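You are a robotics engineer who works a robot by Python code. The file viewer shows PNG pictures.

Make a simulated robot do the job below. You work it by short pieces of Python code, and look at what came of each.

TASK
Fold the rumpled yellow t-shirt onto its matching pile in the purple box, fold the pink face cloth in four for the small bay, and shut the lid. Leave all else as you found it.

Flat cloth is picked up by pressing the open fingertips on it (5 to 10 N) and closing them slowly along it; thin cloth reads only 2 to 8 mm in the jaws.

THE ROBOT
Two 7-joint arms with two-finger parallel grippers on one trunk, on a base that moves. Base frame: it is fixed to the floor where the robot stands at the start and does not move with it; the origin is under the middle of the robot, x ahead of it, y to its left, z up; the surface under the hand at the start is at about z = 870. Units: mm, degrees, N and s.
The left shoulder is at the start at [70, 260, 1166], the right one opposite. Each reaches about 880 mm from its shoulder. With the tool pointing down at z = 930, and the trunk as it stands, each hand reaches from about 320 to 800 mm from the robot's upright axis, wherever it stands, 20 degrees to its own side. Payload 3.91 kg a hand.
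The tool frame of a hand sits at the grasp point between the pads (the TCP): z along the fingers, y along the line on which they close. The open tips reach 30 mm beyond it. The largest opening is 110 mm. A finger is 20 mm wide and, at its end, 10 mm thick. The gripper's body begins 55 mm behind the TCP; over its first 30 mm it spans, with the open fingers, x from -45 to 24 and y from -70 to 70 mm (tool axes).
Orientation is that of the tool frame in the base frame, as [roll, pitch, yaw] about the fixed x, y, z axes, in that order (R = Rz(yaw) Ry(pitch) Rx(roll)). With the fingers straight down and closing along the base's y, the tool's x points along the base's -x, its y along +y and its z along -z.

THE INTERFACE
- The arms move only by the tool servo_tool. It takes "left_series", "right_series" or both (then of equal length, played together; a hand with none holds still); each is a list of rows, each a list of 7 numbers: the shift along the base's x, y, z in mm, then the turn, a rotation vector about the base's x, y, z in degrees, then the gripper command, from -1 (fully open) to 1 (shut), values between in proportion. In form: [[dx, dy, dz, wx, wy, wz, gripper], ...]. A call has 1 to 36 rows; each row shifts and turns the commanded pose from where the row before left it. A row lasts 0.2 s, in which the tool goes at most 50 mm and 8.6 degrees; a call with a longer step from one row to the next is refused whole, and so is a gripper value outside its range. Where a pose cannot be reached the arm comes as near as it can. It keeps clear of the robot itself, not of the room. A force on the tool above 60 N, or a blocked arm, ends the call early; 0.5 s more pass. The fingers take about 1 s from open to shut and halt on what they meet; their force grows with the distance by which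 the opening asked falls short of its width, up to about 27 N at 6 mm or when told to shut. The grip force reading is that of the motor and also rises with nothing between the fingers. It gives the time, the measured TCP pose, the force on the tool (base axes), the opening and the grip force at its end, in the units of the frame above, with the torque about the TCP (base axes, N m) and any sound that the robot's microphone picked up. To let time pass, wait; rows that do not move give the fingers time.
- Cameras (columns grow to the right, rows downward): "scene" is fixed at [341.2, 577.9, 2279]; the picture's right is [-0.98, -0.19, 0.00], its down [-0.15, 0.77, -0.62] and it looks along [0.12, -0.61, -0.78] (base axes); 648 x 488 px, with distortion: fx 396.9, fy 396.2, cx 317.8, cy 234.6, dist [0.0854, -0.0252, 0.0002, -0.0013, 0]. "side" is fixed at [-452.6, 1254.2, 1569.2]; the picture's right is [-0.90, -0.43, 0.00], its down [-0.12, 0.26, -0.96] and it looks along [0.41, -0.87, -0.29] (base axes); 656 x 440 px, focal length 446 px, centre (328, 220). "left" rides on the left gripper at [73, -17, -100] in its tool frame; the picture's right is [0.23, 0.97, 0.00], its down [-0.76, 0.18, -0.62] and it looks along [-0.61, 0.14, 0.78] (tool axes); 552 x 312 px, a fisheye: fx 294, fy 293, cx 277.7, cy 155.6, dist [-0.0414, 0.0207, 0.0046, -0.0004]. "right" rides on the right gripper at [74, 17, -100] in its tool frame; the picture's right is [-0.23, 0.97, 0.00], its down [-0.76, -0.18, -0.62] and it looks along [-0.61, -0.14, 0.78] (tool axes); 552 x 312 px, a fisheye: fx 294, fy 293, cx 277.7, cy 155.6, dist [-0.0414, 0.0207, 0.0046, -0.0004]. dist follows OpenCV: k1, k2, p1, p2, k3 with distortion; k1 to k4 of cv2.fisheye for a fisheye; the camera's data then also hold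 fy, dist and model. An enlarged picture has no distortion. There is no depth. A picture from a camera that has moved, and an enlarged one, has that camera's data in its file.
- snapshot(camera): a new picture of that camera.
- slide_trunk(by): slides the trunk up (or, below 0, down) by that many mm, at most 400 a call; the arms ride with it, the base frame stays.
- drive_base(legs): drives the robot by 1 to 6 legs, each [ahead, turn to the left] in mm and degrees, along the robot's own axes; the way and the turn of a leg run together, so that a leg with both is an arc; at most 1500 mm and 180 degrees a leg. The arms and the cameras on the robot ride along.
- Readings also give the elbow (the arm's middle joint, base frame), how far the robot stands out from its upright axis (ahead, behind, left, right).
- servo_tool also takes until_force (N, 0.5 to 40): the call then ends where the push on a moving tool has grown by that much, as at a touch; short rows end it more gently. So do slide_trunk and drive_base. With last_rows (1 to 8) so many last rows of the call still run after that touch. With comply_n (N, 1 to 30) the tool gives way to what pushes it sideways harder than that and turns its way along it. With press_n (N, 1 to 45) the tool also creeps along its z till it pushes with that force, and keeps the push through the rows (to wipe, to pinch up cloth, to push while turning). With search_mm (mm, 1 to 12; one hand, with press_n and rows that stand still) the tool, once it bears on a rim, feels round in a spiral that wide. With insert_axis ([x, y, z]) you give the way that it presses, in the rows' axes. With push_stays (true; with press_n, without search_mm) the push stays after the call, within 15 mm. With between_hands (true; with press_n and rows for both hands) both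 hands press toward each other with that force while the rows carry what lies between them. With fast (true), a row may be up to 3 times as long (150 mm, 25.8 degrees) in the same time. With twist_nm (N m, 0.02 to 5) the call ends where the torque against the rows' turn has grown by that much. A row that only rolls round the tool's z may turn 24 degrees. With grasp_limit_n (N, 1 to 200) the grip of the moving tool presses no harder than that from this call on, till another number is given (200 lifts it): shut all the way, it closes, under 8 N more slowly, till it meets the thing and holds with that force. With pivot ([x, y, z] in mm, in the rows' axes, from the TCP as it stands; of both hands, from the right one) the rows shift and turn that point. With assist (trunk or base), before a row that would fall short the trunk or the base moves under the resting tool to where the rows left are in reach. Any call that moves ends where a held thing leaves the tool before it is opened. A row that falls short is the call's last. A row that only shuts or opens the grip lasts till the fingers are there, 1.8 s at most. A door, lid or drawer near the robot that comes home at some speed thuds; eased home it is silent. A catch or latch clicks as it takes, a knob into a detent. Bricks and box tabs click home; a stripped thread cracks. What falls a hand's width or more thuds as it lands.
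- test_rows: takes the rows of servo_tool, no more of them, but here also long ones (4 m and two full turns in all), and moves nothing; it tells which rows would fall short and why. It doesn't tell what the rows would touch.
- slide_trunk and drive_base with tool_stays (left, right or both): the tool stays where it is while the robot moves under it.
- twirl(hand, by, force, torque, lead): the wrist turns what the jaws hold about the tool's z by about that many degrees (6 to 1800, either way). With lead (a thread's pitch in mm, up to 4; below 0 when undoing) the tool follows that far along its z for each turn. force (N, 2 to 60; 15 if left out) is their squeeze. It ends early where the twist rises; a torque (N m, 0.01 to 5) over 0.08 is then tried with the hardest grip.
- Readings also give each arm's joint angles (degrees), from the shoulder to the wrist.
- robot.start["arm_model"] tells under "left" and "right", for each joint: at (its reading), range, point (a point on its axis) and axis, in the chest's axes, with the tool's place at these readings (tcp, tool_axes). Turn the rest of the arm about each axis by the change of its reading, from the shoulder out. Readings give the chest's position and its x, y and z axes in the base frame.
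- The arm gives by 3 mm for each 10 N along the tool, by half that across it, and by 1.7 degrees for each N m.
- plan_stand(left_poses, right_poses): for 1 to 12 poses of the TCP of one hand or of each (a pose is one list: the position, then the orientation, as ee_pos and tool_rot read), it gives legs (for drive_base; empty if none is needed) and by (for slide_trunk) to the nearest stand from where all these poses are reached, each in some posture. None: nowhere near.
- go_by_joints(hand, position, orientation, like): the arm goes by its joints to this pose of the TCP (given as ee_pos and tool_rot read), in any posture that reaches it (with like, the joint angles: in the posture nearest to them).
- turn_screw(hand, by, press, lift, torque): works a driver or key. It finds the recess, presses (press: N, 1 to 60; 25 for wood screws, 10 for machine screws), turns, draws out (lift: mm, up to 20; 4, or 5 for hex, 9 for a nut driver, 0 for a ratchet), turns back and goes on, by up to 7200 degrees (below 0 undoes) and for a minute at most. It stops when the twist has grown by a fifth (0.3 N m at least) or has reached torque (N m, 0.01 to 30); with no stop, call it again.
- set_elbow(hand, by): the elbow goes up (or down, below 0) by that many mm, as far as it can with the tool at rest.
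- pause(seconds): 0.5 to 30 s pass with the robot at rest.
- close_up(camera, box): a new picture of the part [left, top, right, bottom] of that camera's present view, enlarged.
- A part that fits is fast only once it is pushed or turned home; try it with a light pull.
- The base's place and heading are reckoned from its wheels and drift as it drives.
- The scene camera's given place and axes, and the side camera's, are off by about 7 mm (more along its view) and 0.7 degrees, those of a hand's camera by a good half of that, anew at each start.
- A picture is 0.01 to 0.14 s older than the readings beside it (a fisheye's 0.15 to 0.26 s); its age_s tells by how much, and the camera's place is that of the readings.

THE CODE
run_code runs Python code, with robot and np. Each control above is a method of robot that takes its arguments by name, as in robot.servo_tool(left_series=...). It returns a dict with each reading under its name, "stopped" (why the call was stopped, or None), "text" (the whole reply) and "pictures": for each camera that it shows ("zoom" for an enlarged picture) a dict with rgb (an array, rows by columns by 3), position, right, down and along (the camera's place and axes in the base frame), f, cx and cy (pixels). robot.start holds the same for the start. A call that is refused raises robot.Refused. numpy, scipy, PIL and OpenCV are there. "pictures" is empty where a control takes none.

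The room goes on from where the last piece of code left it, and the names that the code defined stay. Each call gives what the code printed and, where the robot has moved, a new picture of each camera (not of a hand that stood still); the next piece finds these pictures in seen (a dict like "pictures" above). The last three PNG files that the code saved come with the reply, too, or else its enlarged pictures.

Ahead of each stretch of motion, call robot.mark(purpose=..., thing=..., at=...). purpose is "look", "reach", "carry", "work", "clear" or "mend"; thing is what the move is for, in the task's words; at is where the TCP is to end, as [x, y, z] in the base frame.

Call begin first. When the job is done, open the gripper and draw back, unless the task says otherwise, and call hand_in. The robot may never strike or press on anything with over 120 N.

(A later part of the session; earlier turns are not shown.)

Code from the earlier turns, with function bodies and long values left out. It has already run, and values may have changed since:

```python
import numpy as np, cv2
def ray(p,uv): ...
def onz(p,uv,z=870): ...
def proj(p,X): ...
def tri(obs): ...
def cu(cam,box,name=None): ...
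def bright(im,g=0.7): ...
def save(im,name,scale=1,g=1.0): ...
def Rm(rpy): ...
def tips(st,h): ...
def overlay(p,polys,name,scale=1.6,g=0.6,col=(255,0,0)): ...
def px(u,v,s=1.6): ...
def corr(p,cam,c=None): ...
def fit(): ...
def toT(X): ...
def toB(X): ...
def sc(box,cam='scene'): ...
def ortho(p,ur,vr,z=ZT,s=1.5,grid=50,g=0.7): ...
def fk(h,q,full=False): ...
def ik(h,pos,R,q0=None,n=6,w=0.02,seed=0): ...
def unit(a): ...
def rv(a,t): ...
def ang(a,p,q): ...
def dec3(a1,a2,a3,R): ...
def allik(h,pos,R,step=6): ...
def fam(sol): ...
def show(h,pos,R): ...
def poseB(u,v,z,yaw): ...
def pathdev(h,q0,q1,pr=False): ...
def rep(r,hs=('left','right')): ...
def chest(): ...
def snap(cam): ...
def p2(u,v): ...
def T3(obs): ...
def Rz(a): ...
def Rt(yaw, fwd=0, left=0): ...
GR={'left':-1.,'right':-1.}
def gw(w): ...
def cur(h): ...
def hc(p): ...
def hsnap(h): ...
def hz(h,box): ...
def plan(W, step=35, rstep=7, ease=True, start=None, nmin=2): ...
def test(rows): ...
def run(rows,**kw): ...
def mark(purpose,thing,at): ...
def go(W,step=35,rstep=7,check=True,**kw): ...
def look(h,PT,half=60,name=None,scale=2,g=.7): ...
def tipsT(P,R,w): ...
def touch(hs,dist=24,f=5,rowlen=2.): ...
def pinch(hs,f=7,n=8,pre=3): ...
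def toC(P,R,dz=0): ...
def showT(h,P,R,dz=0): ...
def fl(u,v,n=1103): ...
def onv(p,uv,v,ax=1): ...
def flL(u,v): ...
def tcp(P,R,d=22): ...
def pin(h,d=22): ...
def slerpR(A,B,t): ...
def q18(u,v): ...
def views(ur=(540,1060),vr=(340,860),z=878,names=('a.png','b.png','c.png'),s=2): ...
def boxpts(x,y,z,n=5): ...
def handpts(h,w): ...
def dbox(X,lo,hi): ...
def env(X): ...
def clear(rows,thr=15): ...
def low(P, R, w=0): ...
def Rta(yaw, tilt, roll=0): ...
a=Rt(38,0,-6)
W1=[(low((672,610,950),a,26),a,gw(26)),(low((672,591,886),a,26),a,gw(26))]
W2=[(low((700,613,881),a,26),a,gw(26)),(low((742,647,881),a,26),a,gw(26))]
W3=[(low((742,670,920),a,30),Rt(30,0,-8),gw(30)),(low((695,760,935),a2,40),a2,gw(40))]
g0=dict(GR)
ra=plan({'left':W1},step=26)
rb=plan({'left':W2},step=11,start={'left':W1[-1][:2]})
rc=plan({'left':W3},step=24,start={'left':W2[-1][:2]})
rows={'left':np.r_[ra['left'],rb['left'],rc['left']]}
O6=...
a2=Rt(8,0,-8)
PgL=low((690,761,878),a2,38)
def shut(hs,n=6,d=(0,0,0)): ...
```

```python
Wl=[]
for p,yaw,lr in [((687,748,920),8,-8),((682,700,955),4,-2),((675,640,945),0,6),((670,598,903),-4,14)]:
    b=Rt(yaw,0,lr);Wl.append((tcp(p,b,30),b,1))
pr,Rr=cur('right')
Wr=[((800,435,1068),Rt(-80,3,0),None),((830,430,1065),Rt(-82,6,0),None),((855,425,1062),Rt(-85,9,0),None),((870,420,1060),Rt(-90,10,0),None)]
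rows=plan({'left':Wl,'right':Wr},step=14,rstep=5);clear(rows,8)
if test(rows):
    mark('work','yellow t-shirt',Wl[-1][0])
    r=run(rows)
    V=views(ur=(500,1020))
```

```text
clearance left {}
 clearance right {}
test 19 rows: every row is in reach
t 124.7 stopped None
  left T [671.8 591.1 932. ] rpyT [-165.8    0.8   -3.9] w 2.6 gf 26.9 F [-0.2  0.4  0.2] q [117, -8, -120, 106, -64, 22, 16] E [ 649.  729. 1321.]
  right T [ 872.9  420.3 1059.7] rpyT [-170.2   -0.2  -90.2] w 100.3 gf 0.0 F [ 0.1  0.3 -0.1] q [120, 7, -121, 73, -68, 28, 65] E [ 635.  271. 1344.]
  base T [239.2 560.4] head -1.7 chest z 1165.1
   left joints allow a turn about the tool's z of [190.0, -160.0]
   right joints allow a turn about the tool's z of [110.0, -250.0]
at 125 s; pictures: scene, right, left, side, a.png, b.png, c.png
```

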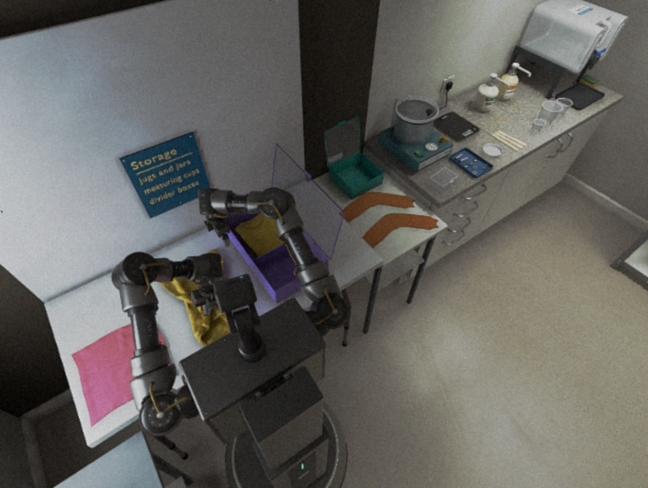

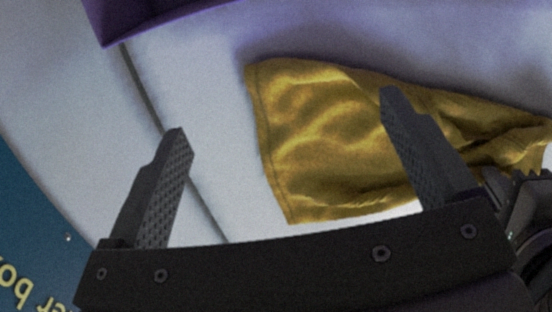

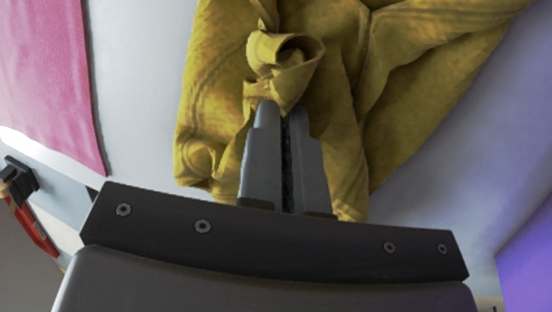

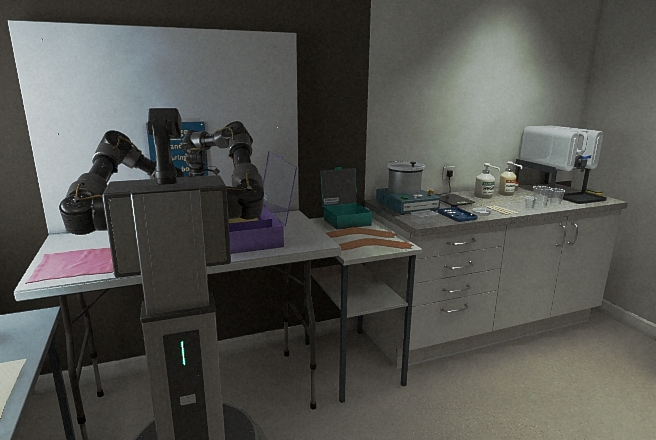

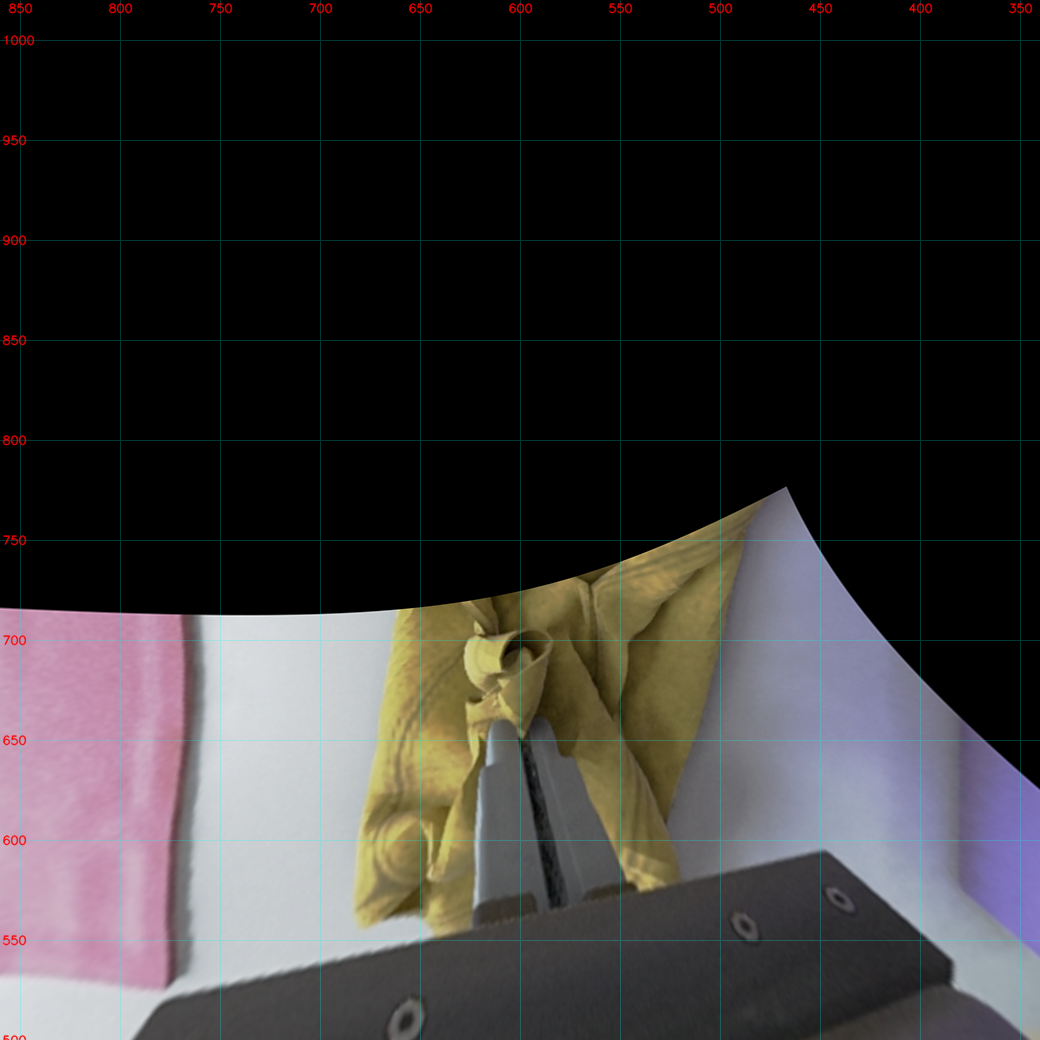

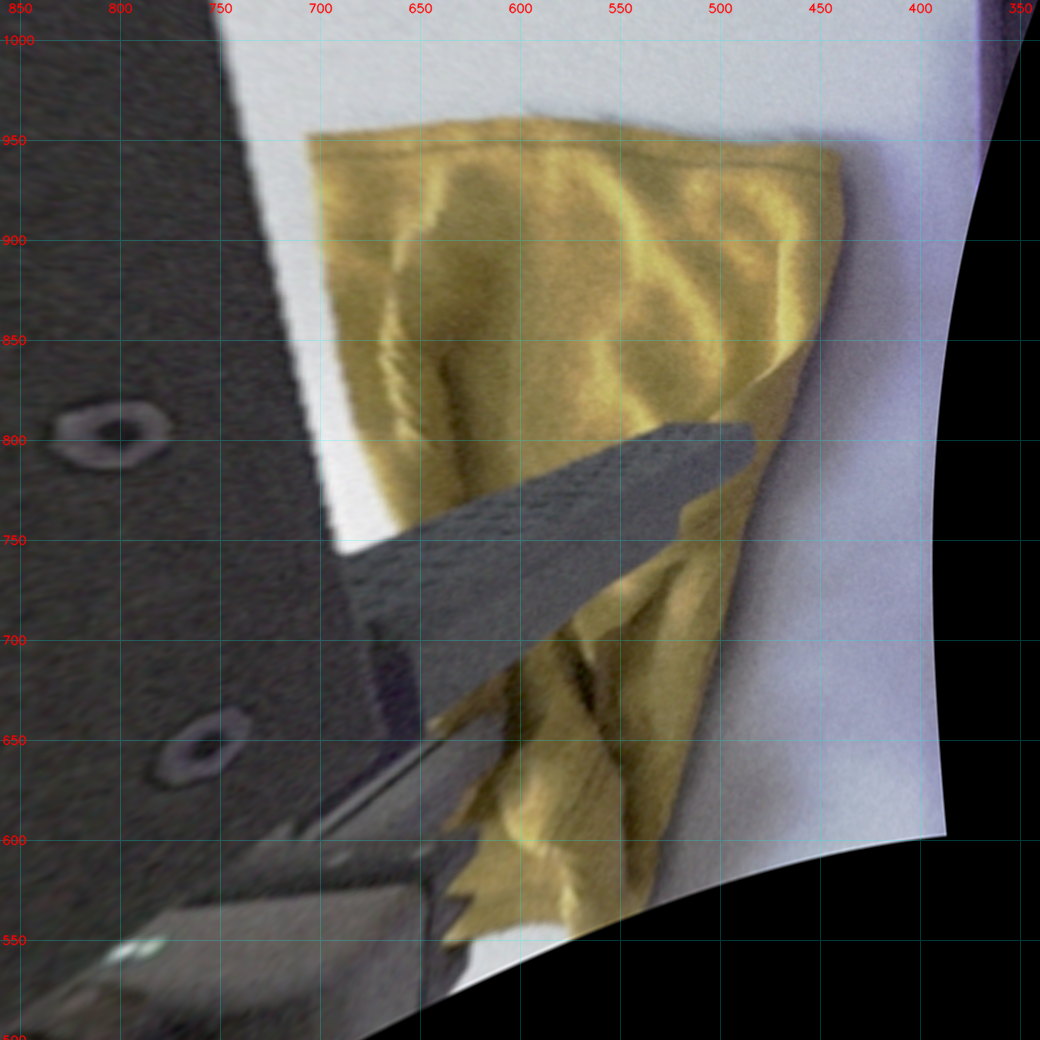

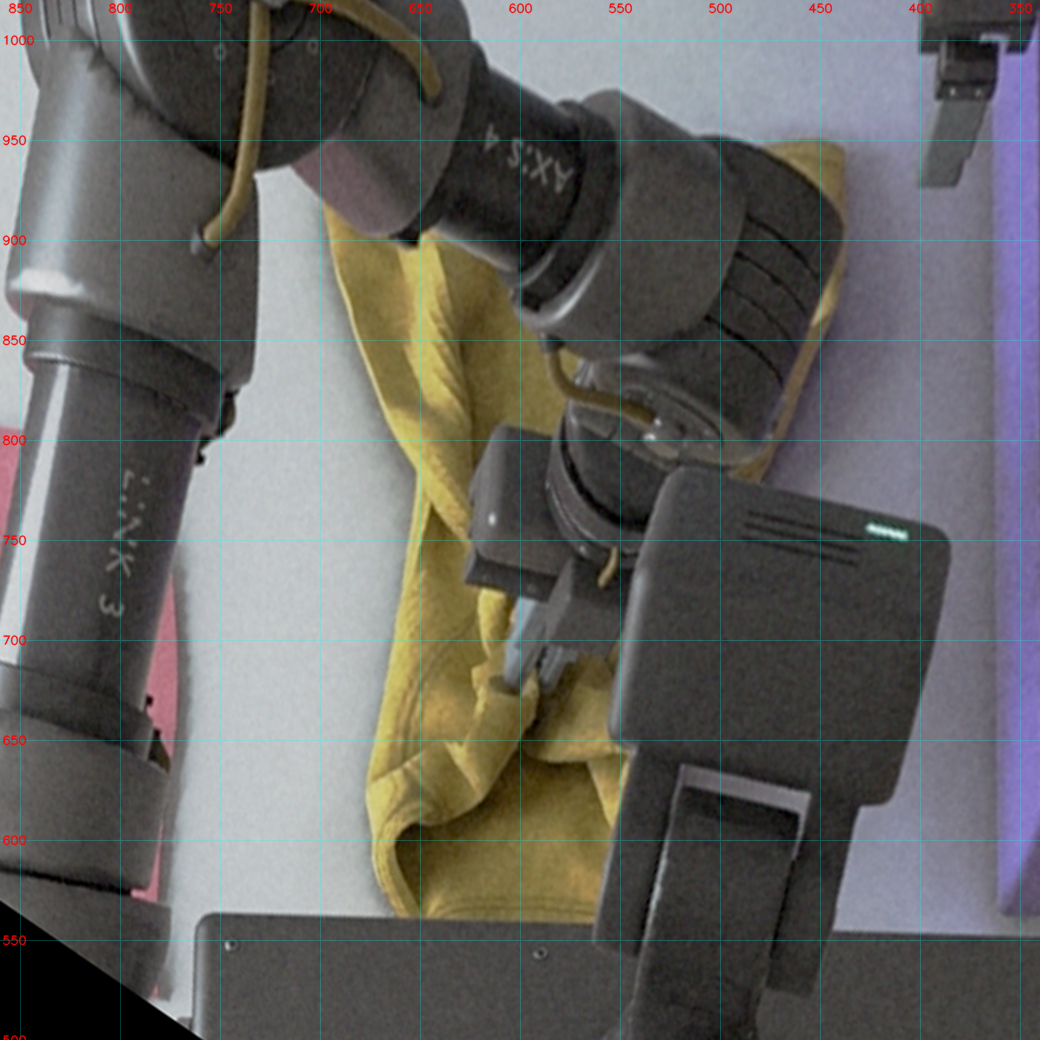

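```python
Wl=[]
for p,lr,w in [((668,592,895),12,20),((668,583,892),2,30),((666,550,889),-8,30),((666,535,893),-10,30),((680,545,960),-8,40)]:
    b=Rt(-2,0,lr);Wl.append((low(p,b,w),b,gw(w)))
g0=dict(GR)
ra=plan({'left':Wl},step=11,rstep=5);clear(ra,8);GR['left']=gw(40)
rb=plan({'left':[((690,660,1040),Rt(40),gw(70)),((680,760,1070),Rt(90),gw(100))]},step=30,rstep=7,start={'left':Wl[-1][:2]});GR.update(g0)
rows={'left':np.r_[ra['left'],rb['left']]}
if test(rows):
    mark('clear','yellow t-shirt',(680,760,1070))
    r=run(rows)
    V=views(ur=(500,1020))
```

```text
clearance left {}
test 30 rows: every row is in reach
t 131.1 stopped None
  left T [ 683.1  760.  1069.9] rpyT [179.8   0.4  90.1] w 98.6 gf 0.1 F [-0.6  0.1 -0.4] q [130, 31, -112, 122, -71, 29, 91] E [ 585.  983. 1376.]
  base T [239.2 560.4] head -1.7 chest z 1165.4
   left joints allow a turn about the tool's z of [260.0, -80.0]
at 131 s; pictures: scene, left, side, a.png, b.png, c.png
```

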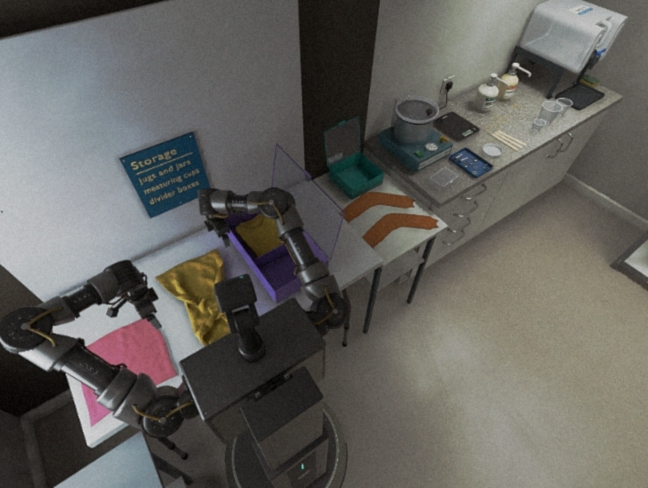

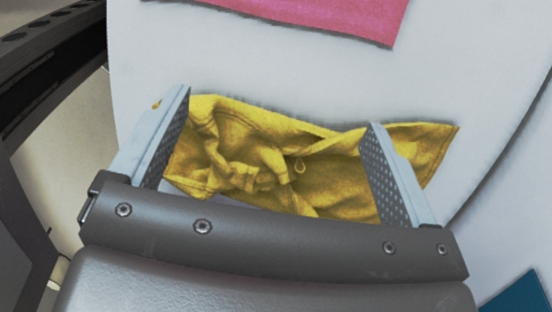

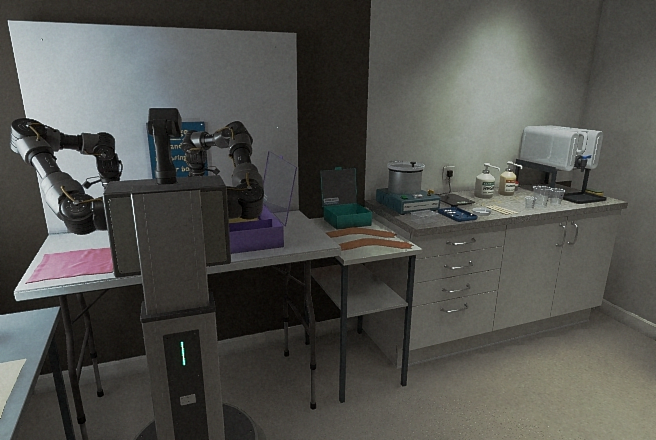

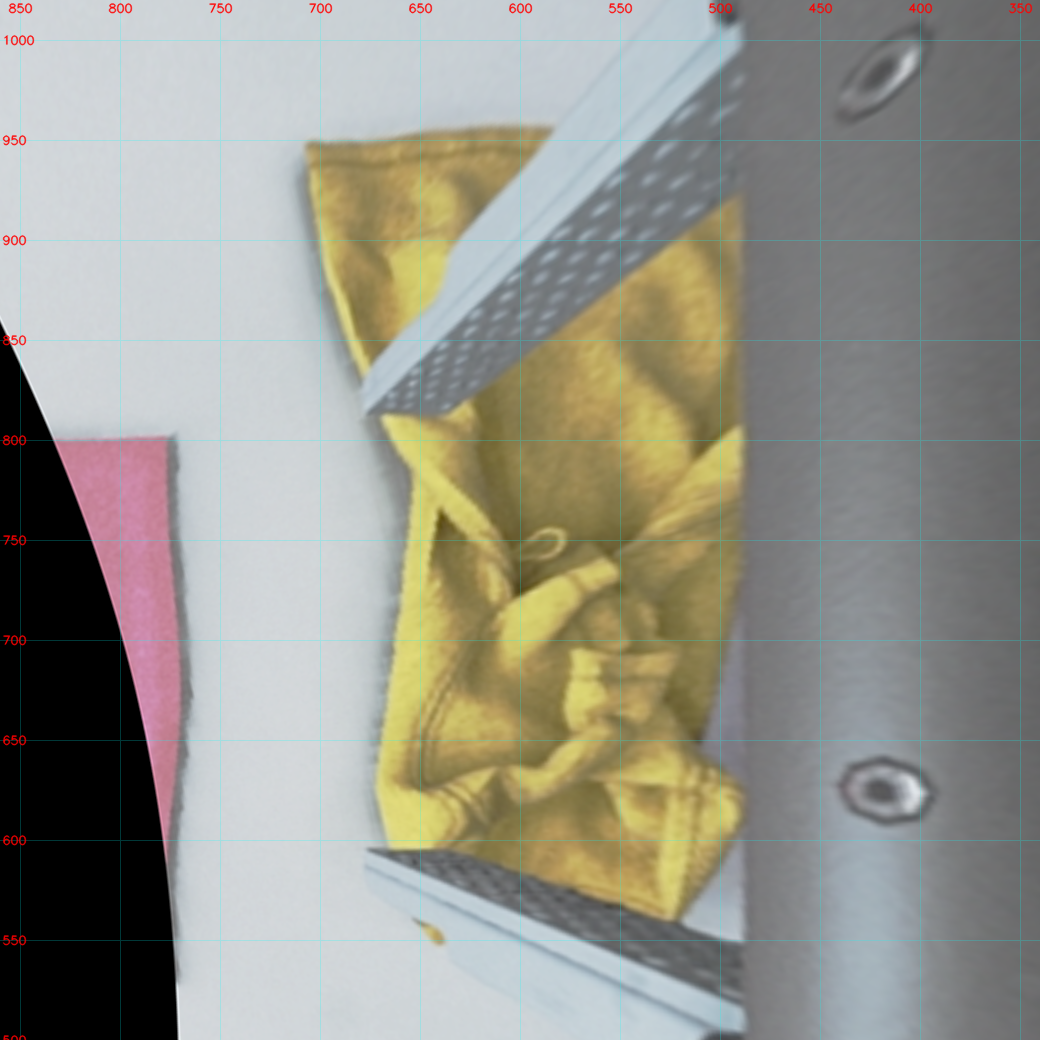

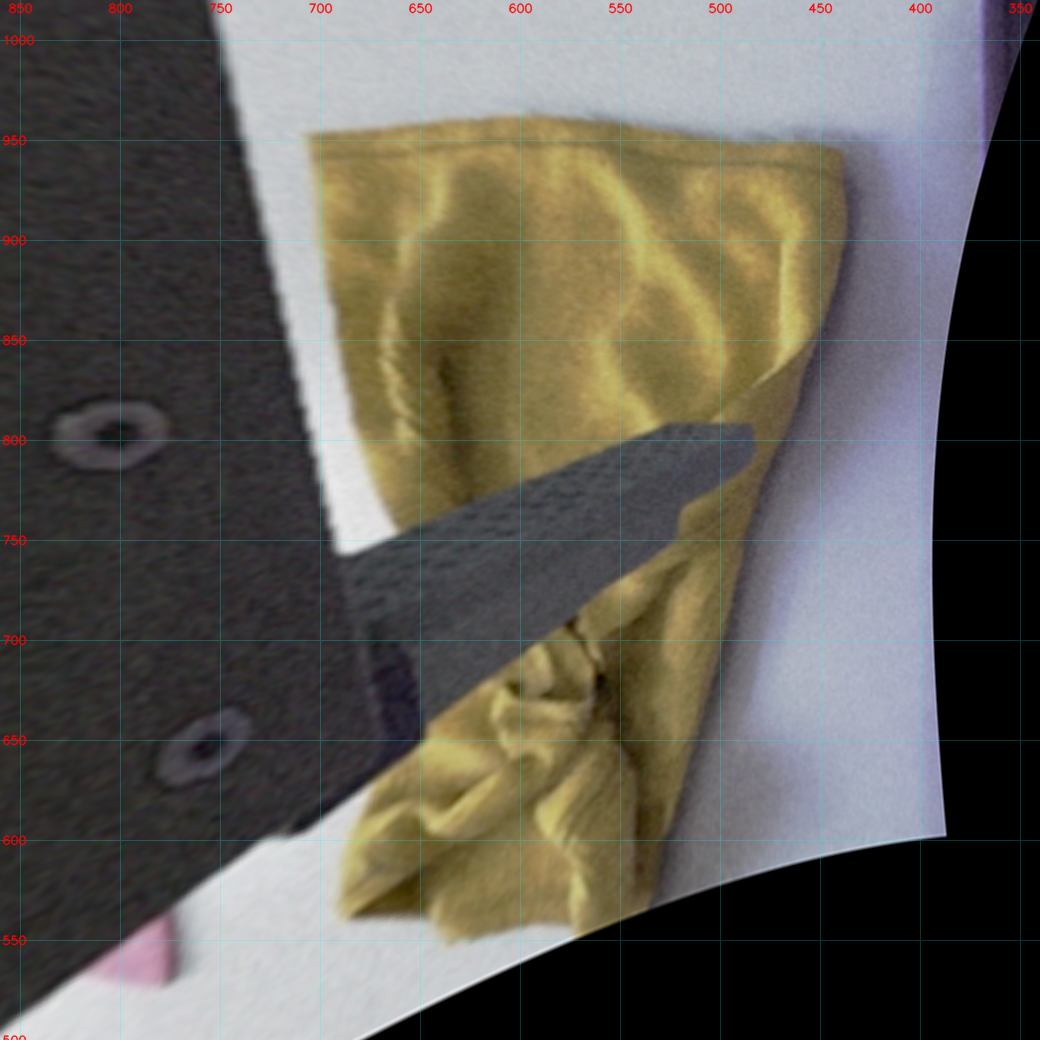

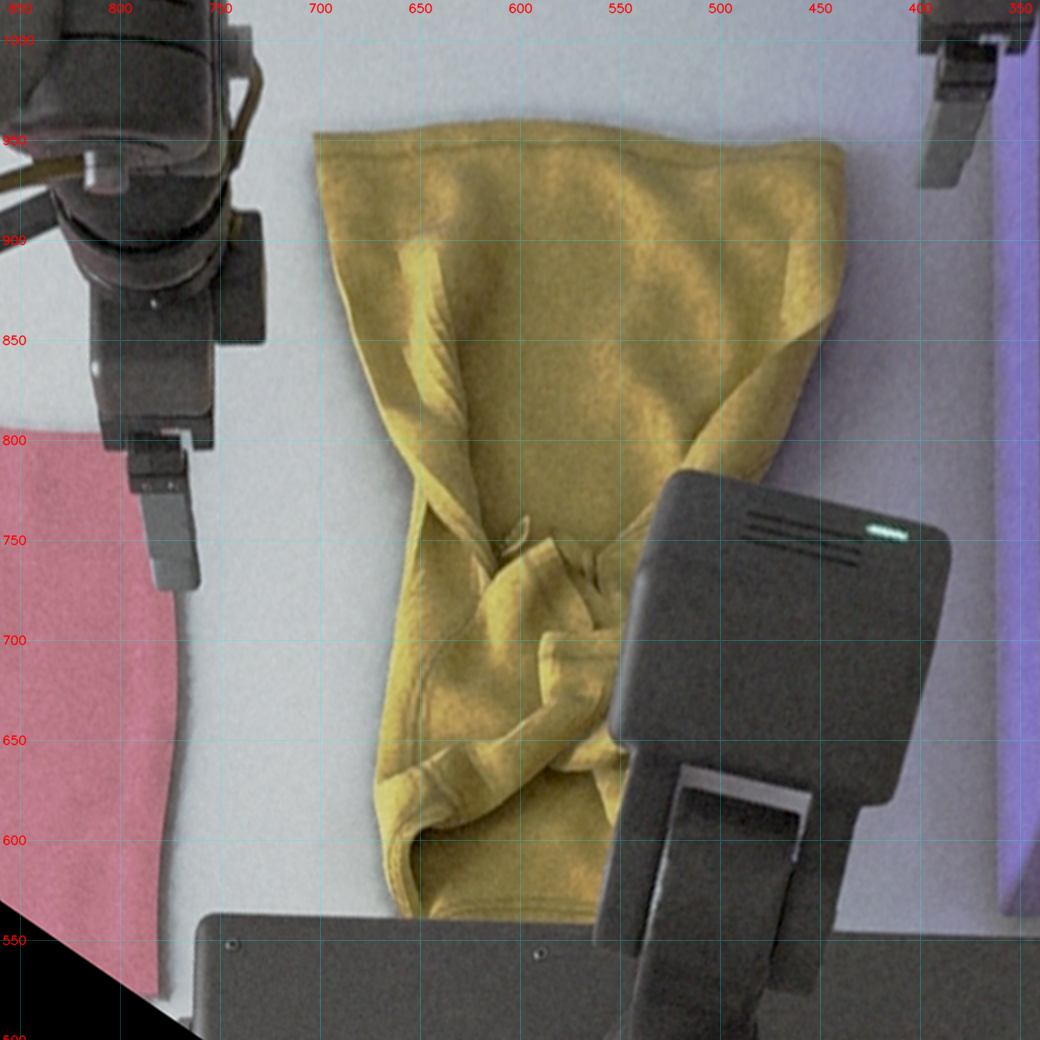

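```python
Q1=hz('left',[150,80,340,220]);save(Q1['rgb'],'a.png',2,.9)
Q2=look('scene',(660,600,885),30,'b.png',1.8)
Q3=hz('right',[430,90,552,200]);save(Q3['rgb'],'c.png',2,.55)
```

```text
at 131 s; pictures: a.png, b.png, c.png
```

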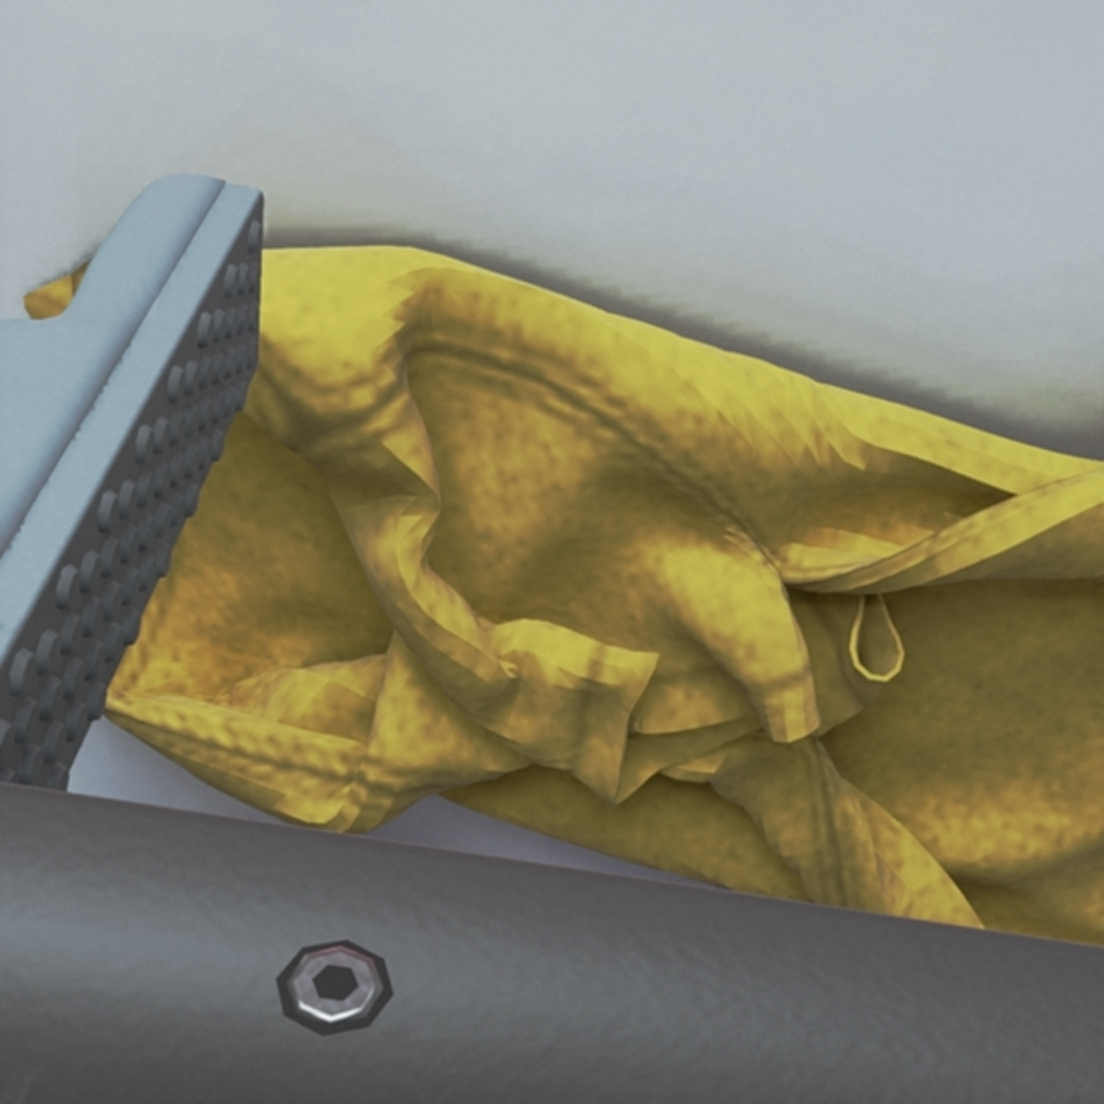

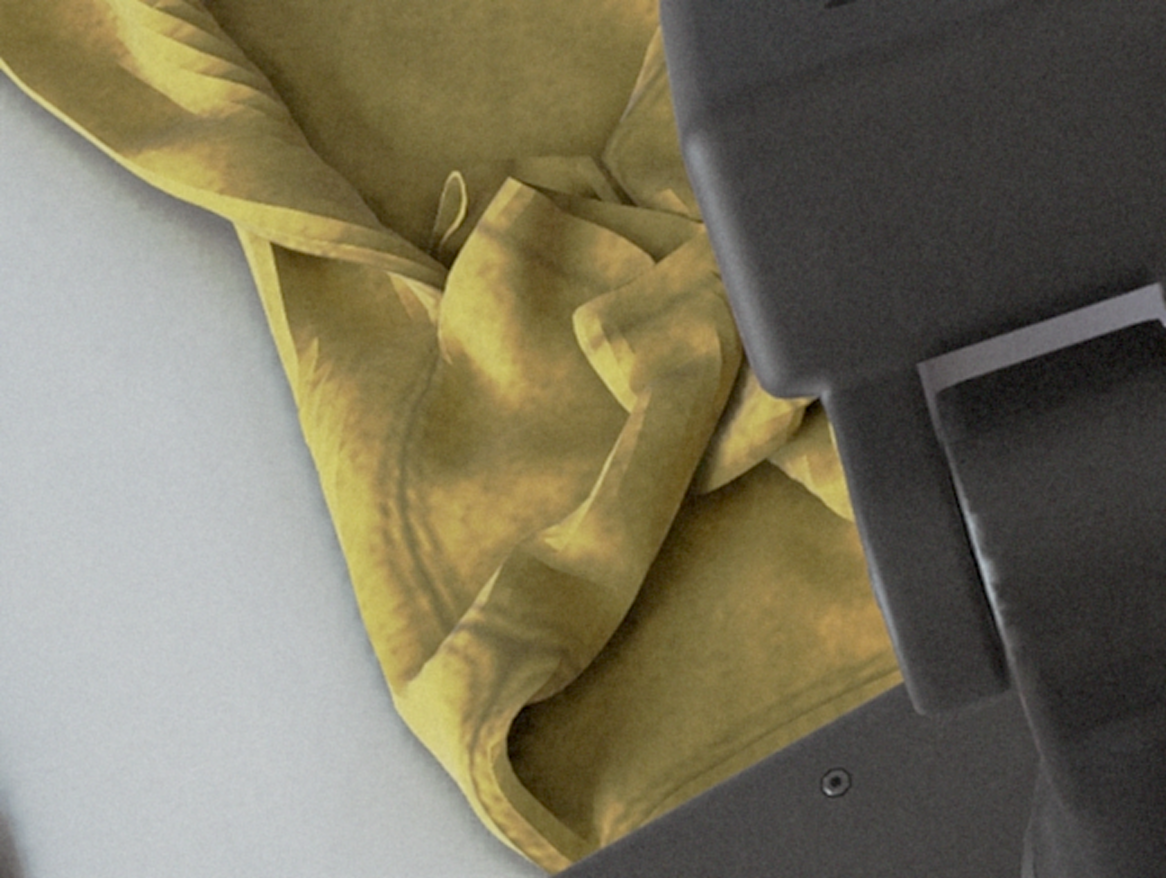

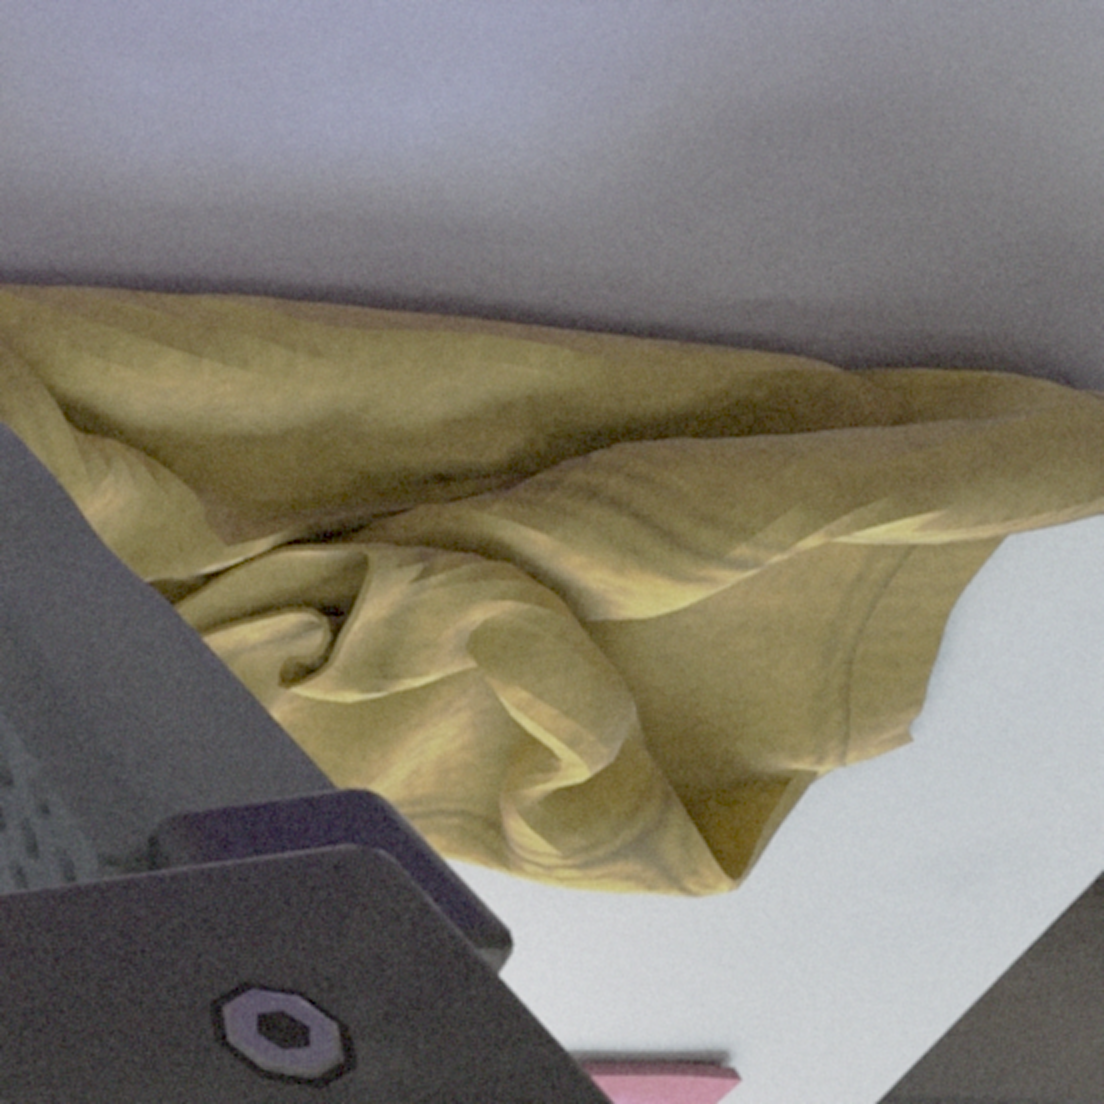

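```python
print('pocket',T3([(Q1,p2(410,352)),(Q2,q18(452,628))]))
print('cuff roll',T3([(Q1,p2(657,654)),(Q2,q18(577,310)),(Q3,p2(288,685))]))
print('cuff top',T3([(Q1,p2(618,803)),(Q3,p2(366,555))]))
print('cuff low',T3([(Q1,p2(817,735)),(Q2,q18(510,179))]))
print('armpit',T3([(Q1,p2(780,575)),(Q2,q18(442,310))]))
print('shL tip',T3([(Q1,p2(335,440)),(Q2,q18(560,660))]),T3([(Q1,p2(437,500)),(Q2,q18(527,540)),(Q3,p2(588,778))]))
print('shR tip',T3([(Q1,p2(340,828)),(Q3,p2(725,575))]),T3([(Q1,p2(360,775)),(Q3,p2(725,575))]))
print('neckL',T3([(Q1,p2(25,300)),(Q3,p2(912,742))]))
```

```text
pocket (array([630.2, 653. , 889.2]), [0.9, 0.9])
cuff roll (array([691.4, 588.7, 898. ]), [3.1, 1.0, 2.7])
cuff top (array([690.2, 545.7, 906.2]), [3.0, 3.0])
cuff low (array([732.2, 585.8, 909.2]), [1.8, 1.8])
armpit (array([716.6, 616.4, 891.7]), [1.2, 1.2])
shL tip (array([612.6, 630.2, 886.4]), [4.5, 4.5]) (array([633.3, 623.4, 902. ]), [7.0, 3.5, 9.5])
shR tip (array([632.4, 544.2, 921.6]), [4.0, 4.0]) (array([630.8, 550.8, 913.4]), [0.4, 0.4])
neckL (array([545.7, 638.5, 875.9]), [1.8, 1.8])
at 131 s; pictures: none, as the robot has not moved
```

```python
def two(F1,F2,z,tilt=0,flip=False):
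    F1,F2=np.array(F1,float),np.array(F2,float);d=F1-F2;w=np.linalg.norm(d)-10
    yaw=np.degrees(np.arctan2(d[1],d[0]))-90+(180 if flip else 0)
    R=Rta(yaw,tilt); return (low((*((F1+F2)/2),z),R,w),R,gw(w))
W1=[two((682,645),(716,606),960),two((680,643),(715,604),889)]
W2=[two((650,640),(685,575),886),two((620,638),(645,555),885,4),two((585,637),(595,549),884,10),two((560,637),(565,547),884,16)]
W3=[two((555,640),(560,550),925,16),((700,720,1040),Rt(40),gw(80))]
g0=dict(GR)
ra=plan({'left':W1},step=26);GR['left']=W1[-1][2]
rb=plan({'left':W2},step=10,rstep=4,start={'left':W1[-1][:2]});clear(rb,8);GR['left']=W2[-1][2]
rc=plan({'left':W3},step=26,start={'left':W2[-1][:2]});GR.update(g0)
rows={'left':np.r_[ra['left'],rb['left'],rc['left']]}
if test(rows):
    mark('work','yellow t-shirt',W2[-1][0])
    r=run({'left':np.r_[ra['left'],rb['left']]})
    mark('clear','yellow t-shirt',W3[-1][0])
    r=run(rc)
    Q1=look('left',(640,600,885),90,'a.png',g=.9)
    Q2=look('scene',(660,600,885),30,'b.png',1.8)
    Q3=hz('right',[430,90,552,200]);save(Q3['rgb'],'c.png',2,.55)
```

```text
clearance left {}
test 38 rows: every row is in reach
t 137.0 stopped None
  left T [573.1 592.9 915.6] rpyT [179.9  15.7   3. ] w 79.7 gf 0.0 F [0.3 0.3 0.1] q [110, 4, -113, 122, -54, 19, 32] E [ 677.  812. 1280.]
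  base T [239.2 560.4] head -1.7 chest z 1165.0
   left joints allow a turn about the tool's z of [200.0, -140.0]
t 139.8 stopped None
  left T [ 703.   720.3 1040. ] rpyT [-179.9   -0.3   40. ] w 79.7 gf 0.0 F [ 0.4 -0.1  0.1] q [128, 23, -117, 117, -65, 26, 43] E [ 610.  935. 1375.]
  base T [239.2 560.4] head -1.7 chest z 1164.9
   left joints allow a turn about the tool's z of [220.0, -130.0]
at 140 s; pictures: scene, left, side, a.png, b.png, c.png
```

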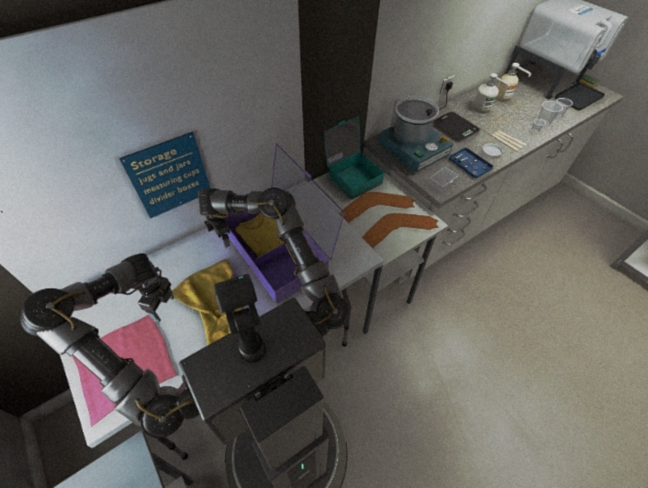

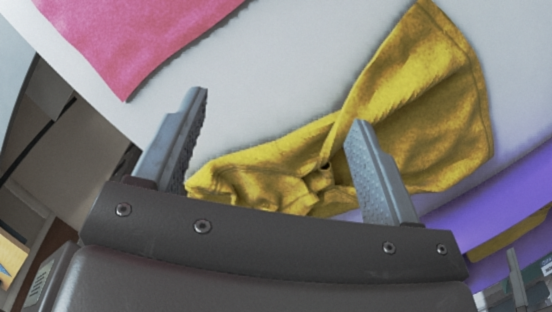

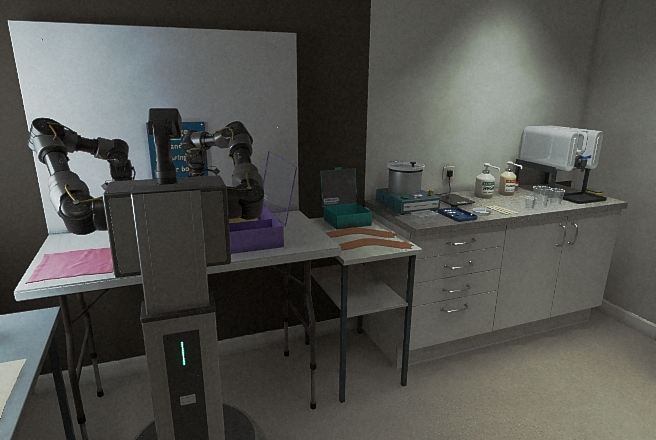

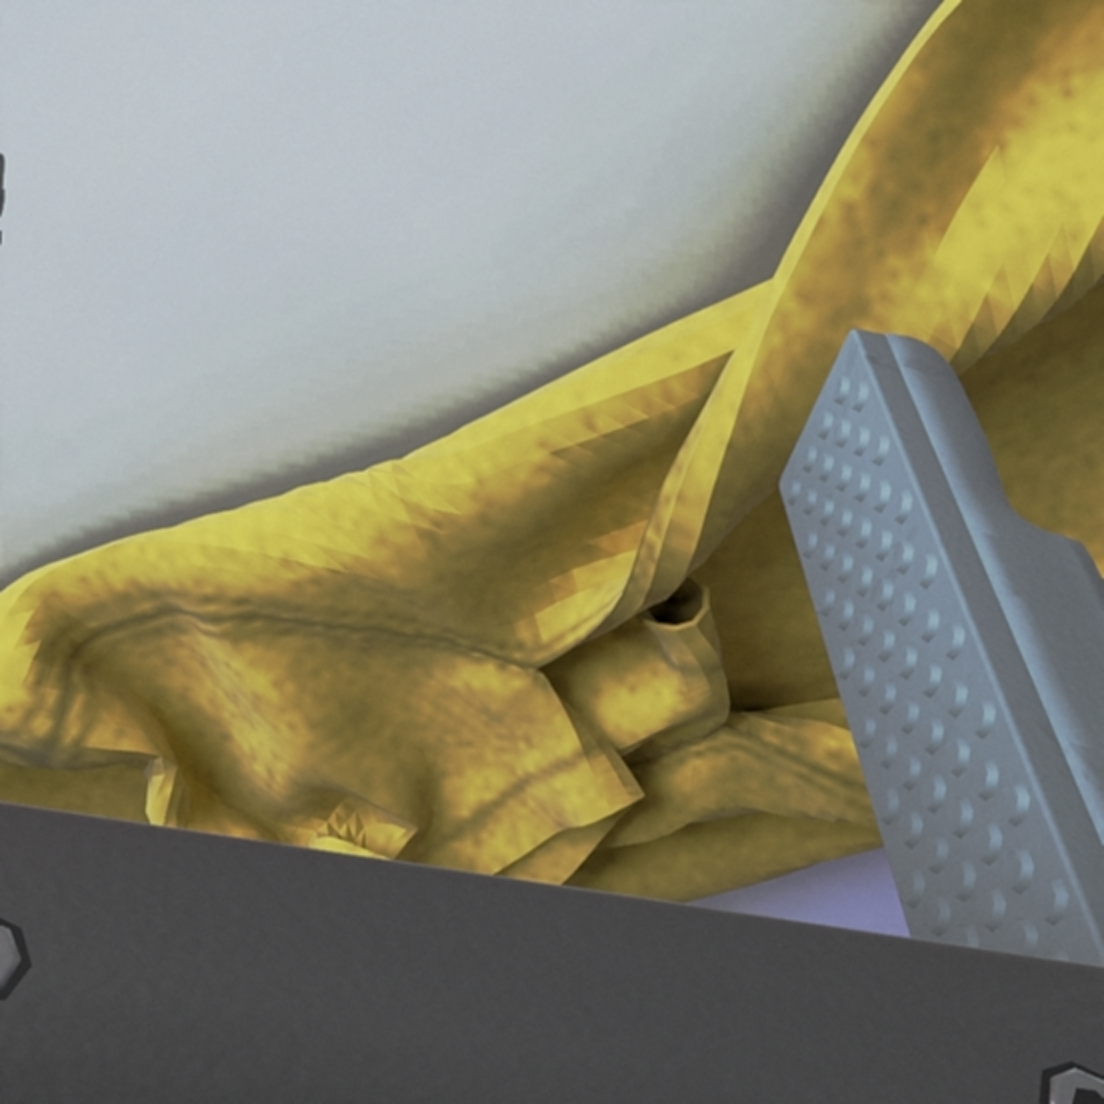

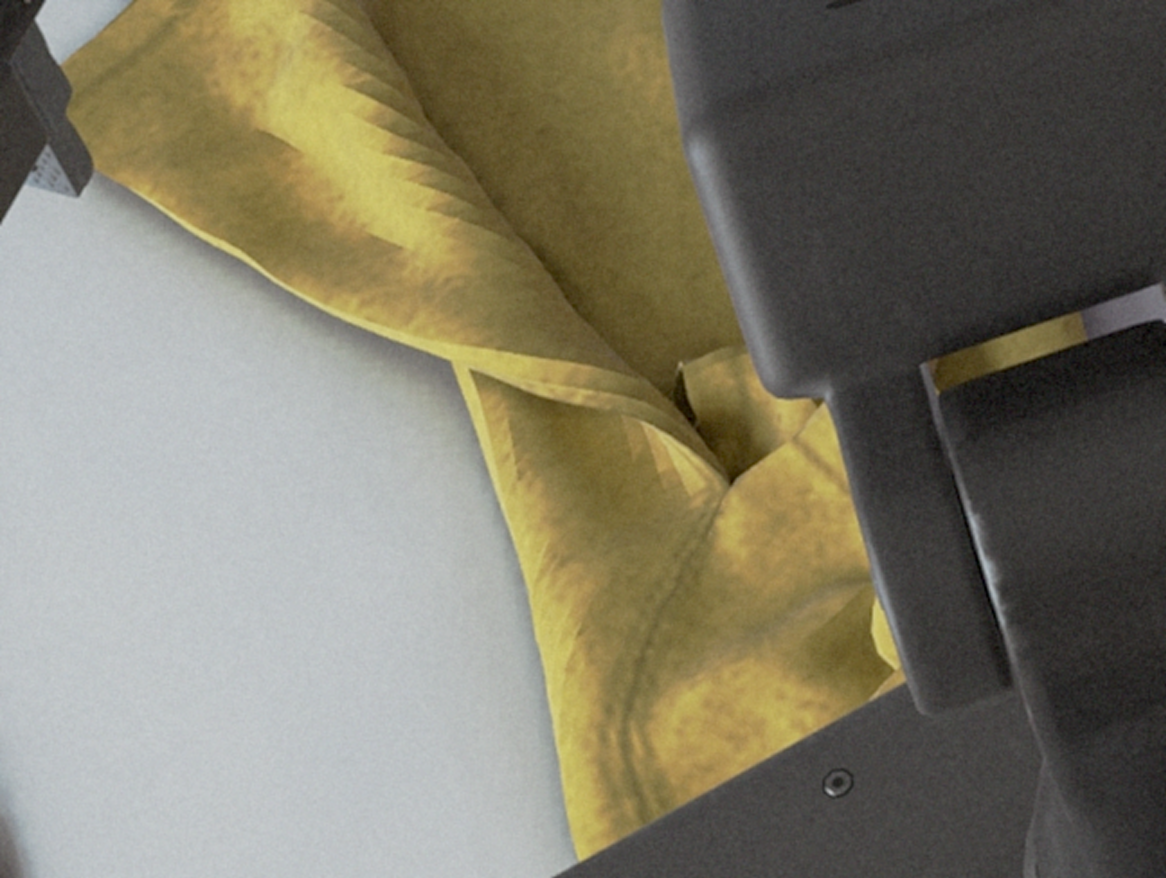

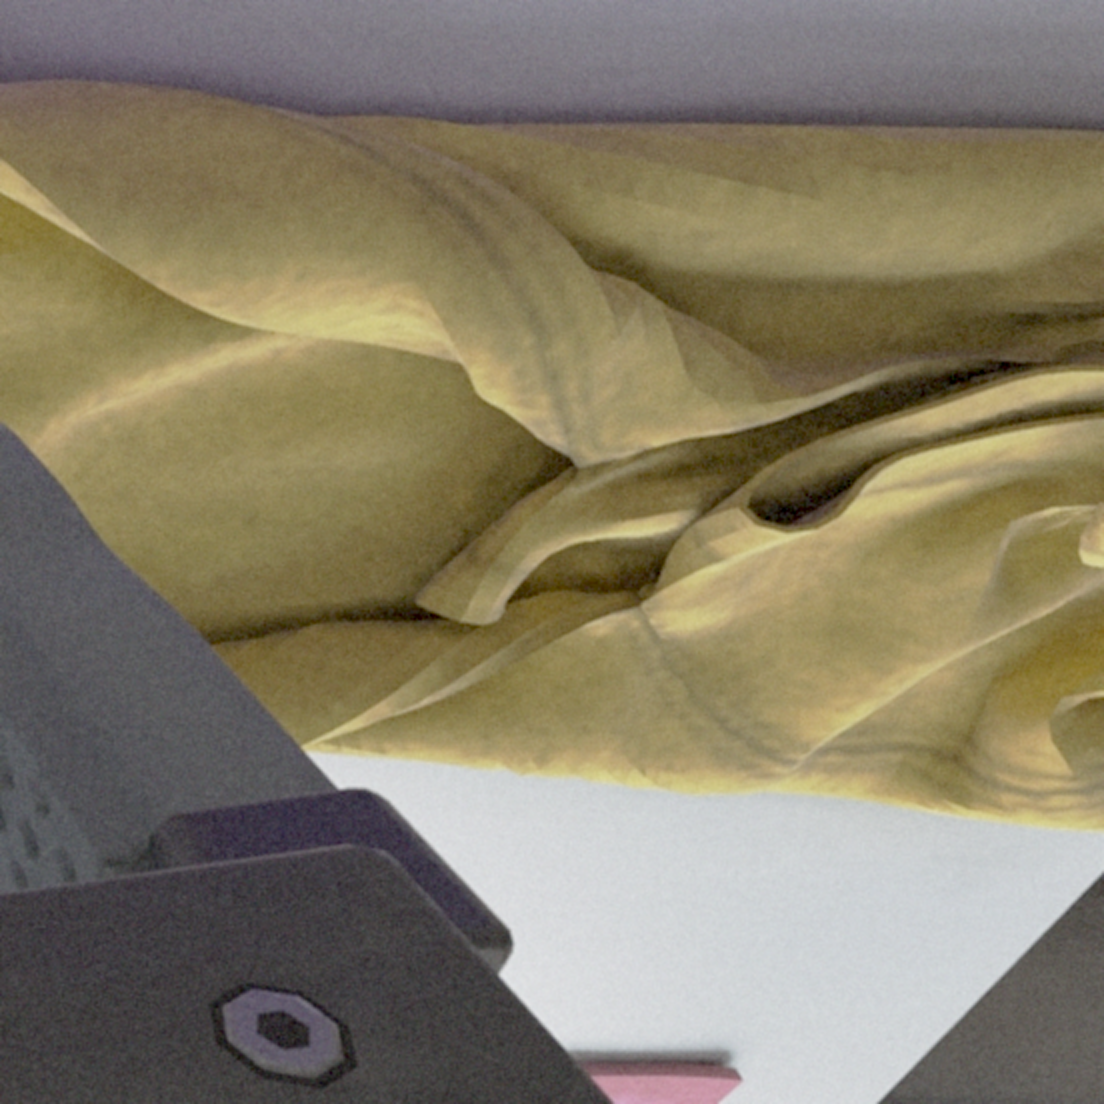

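```python
V=views(ur=(420,940),vr=(300,820))
```

```text
at 140 s; pictures: a.png, b.png, c.png
```

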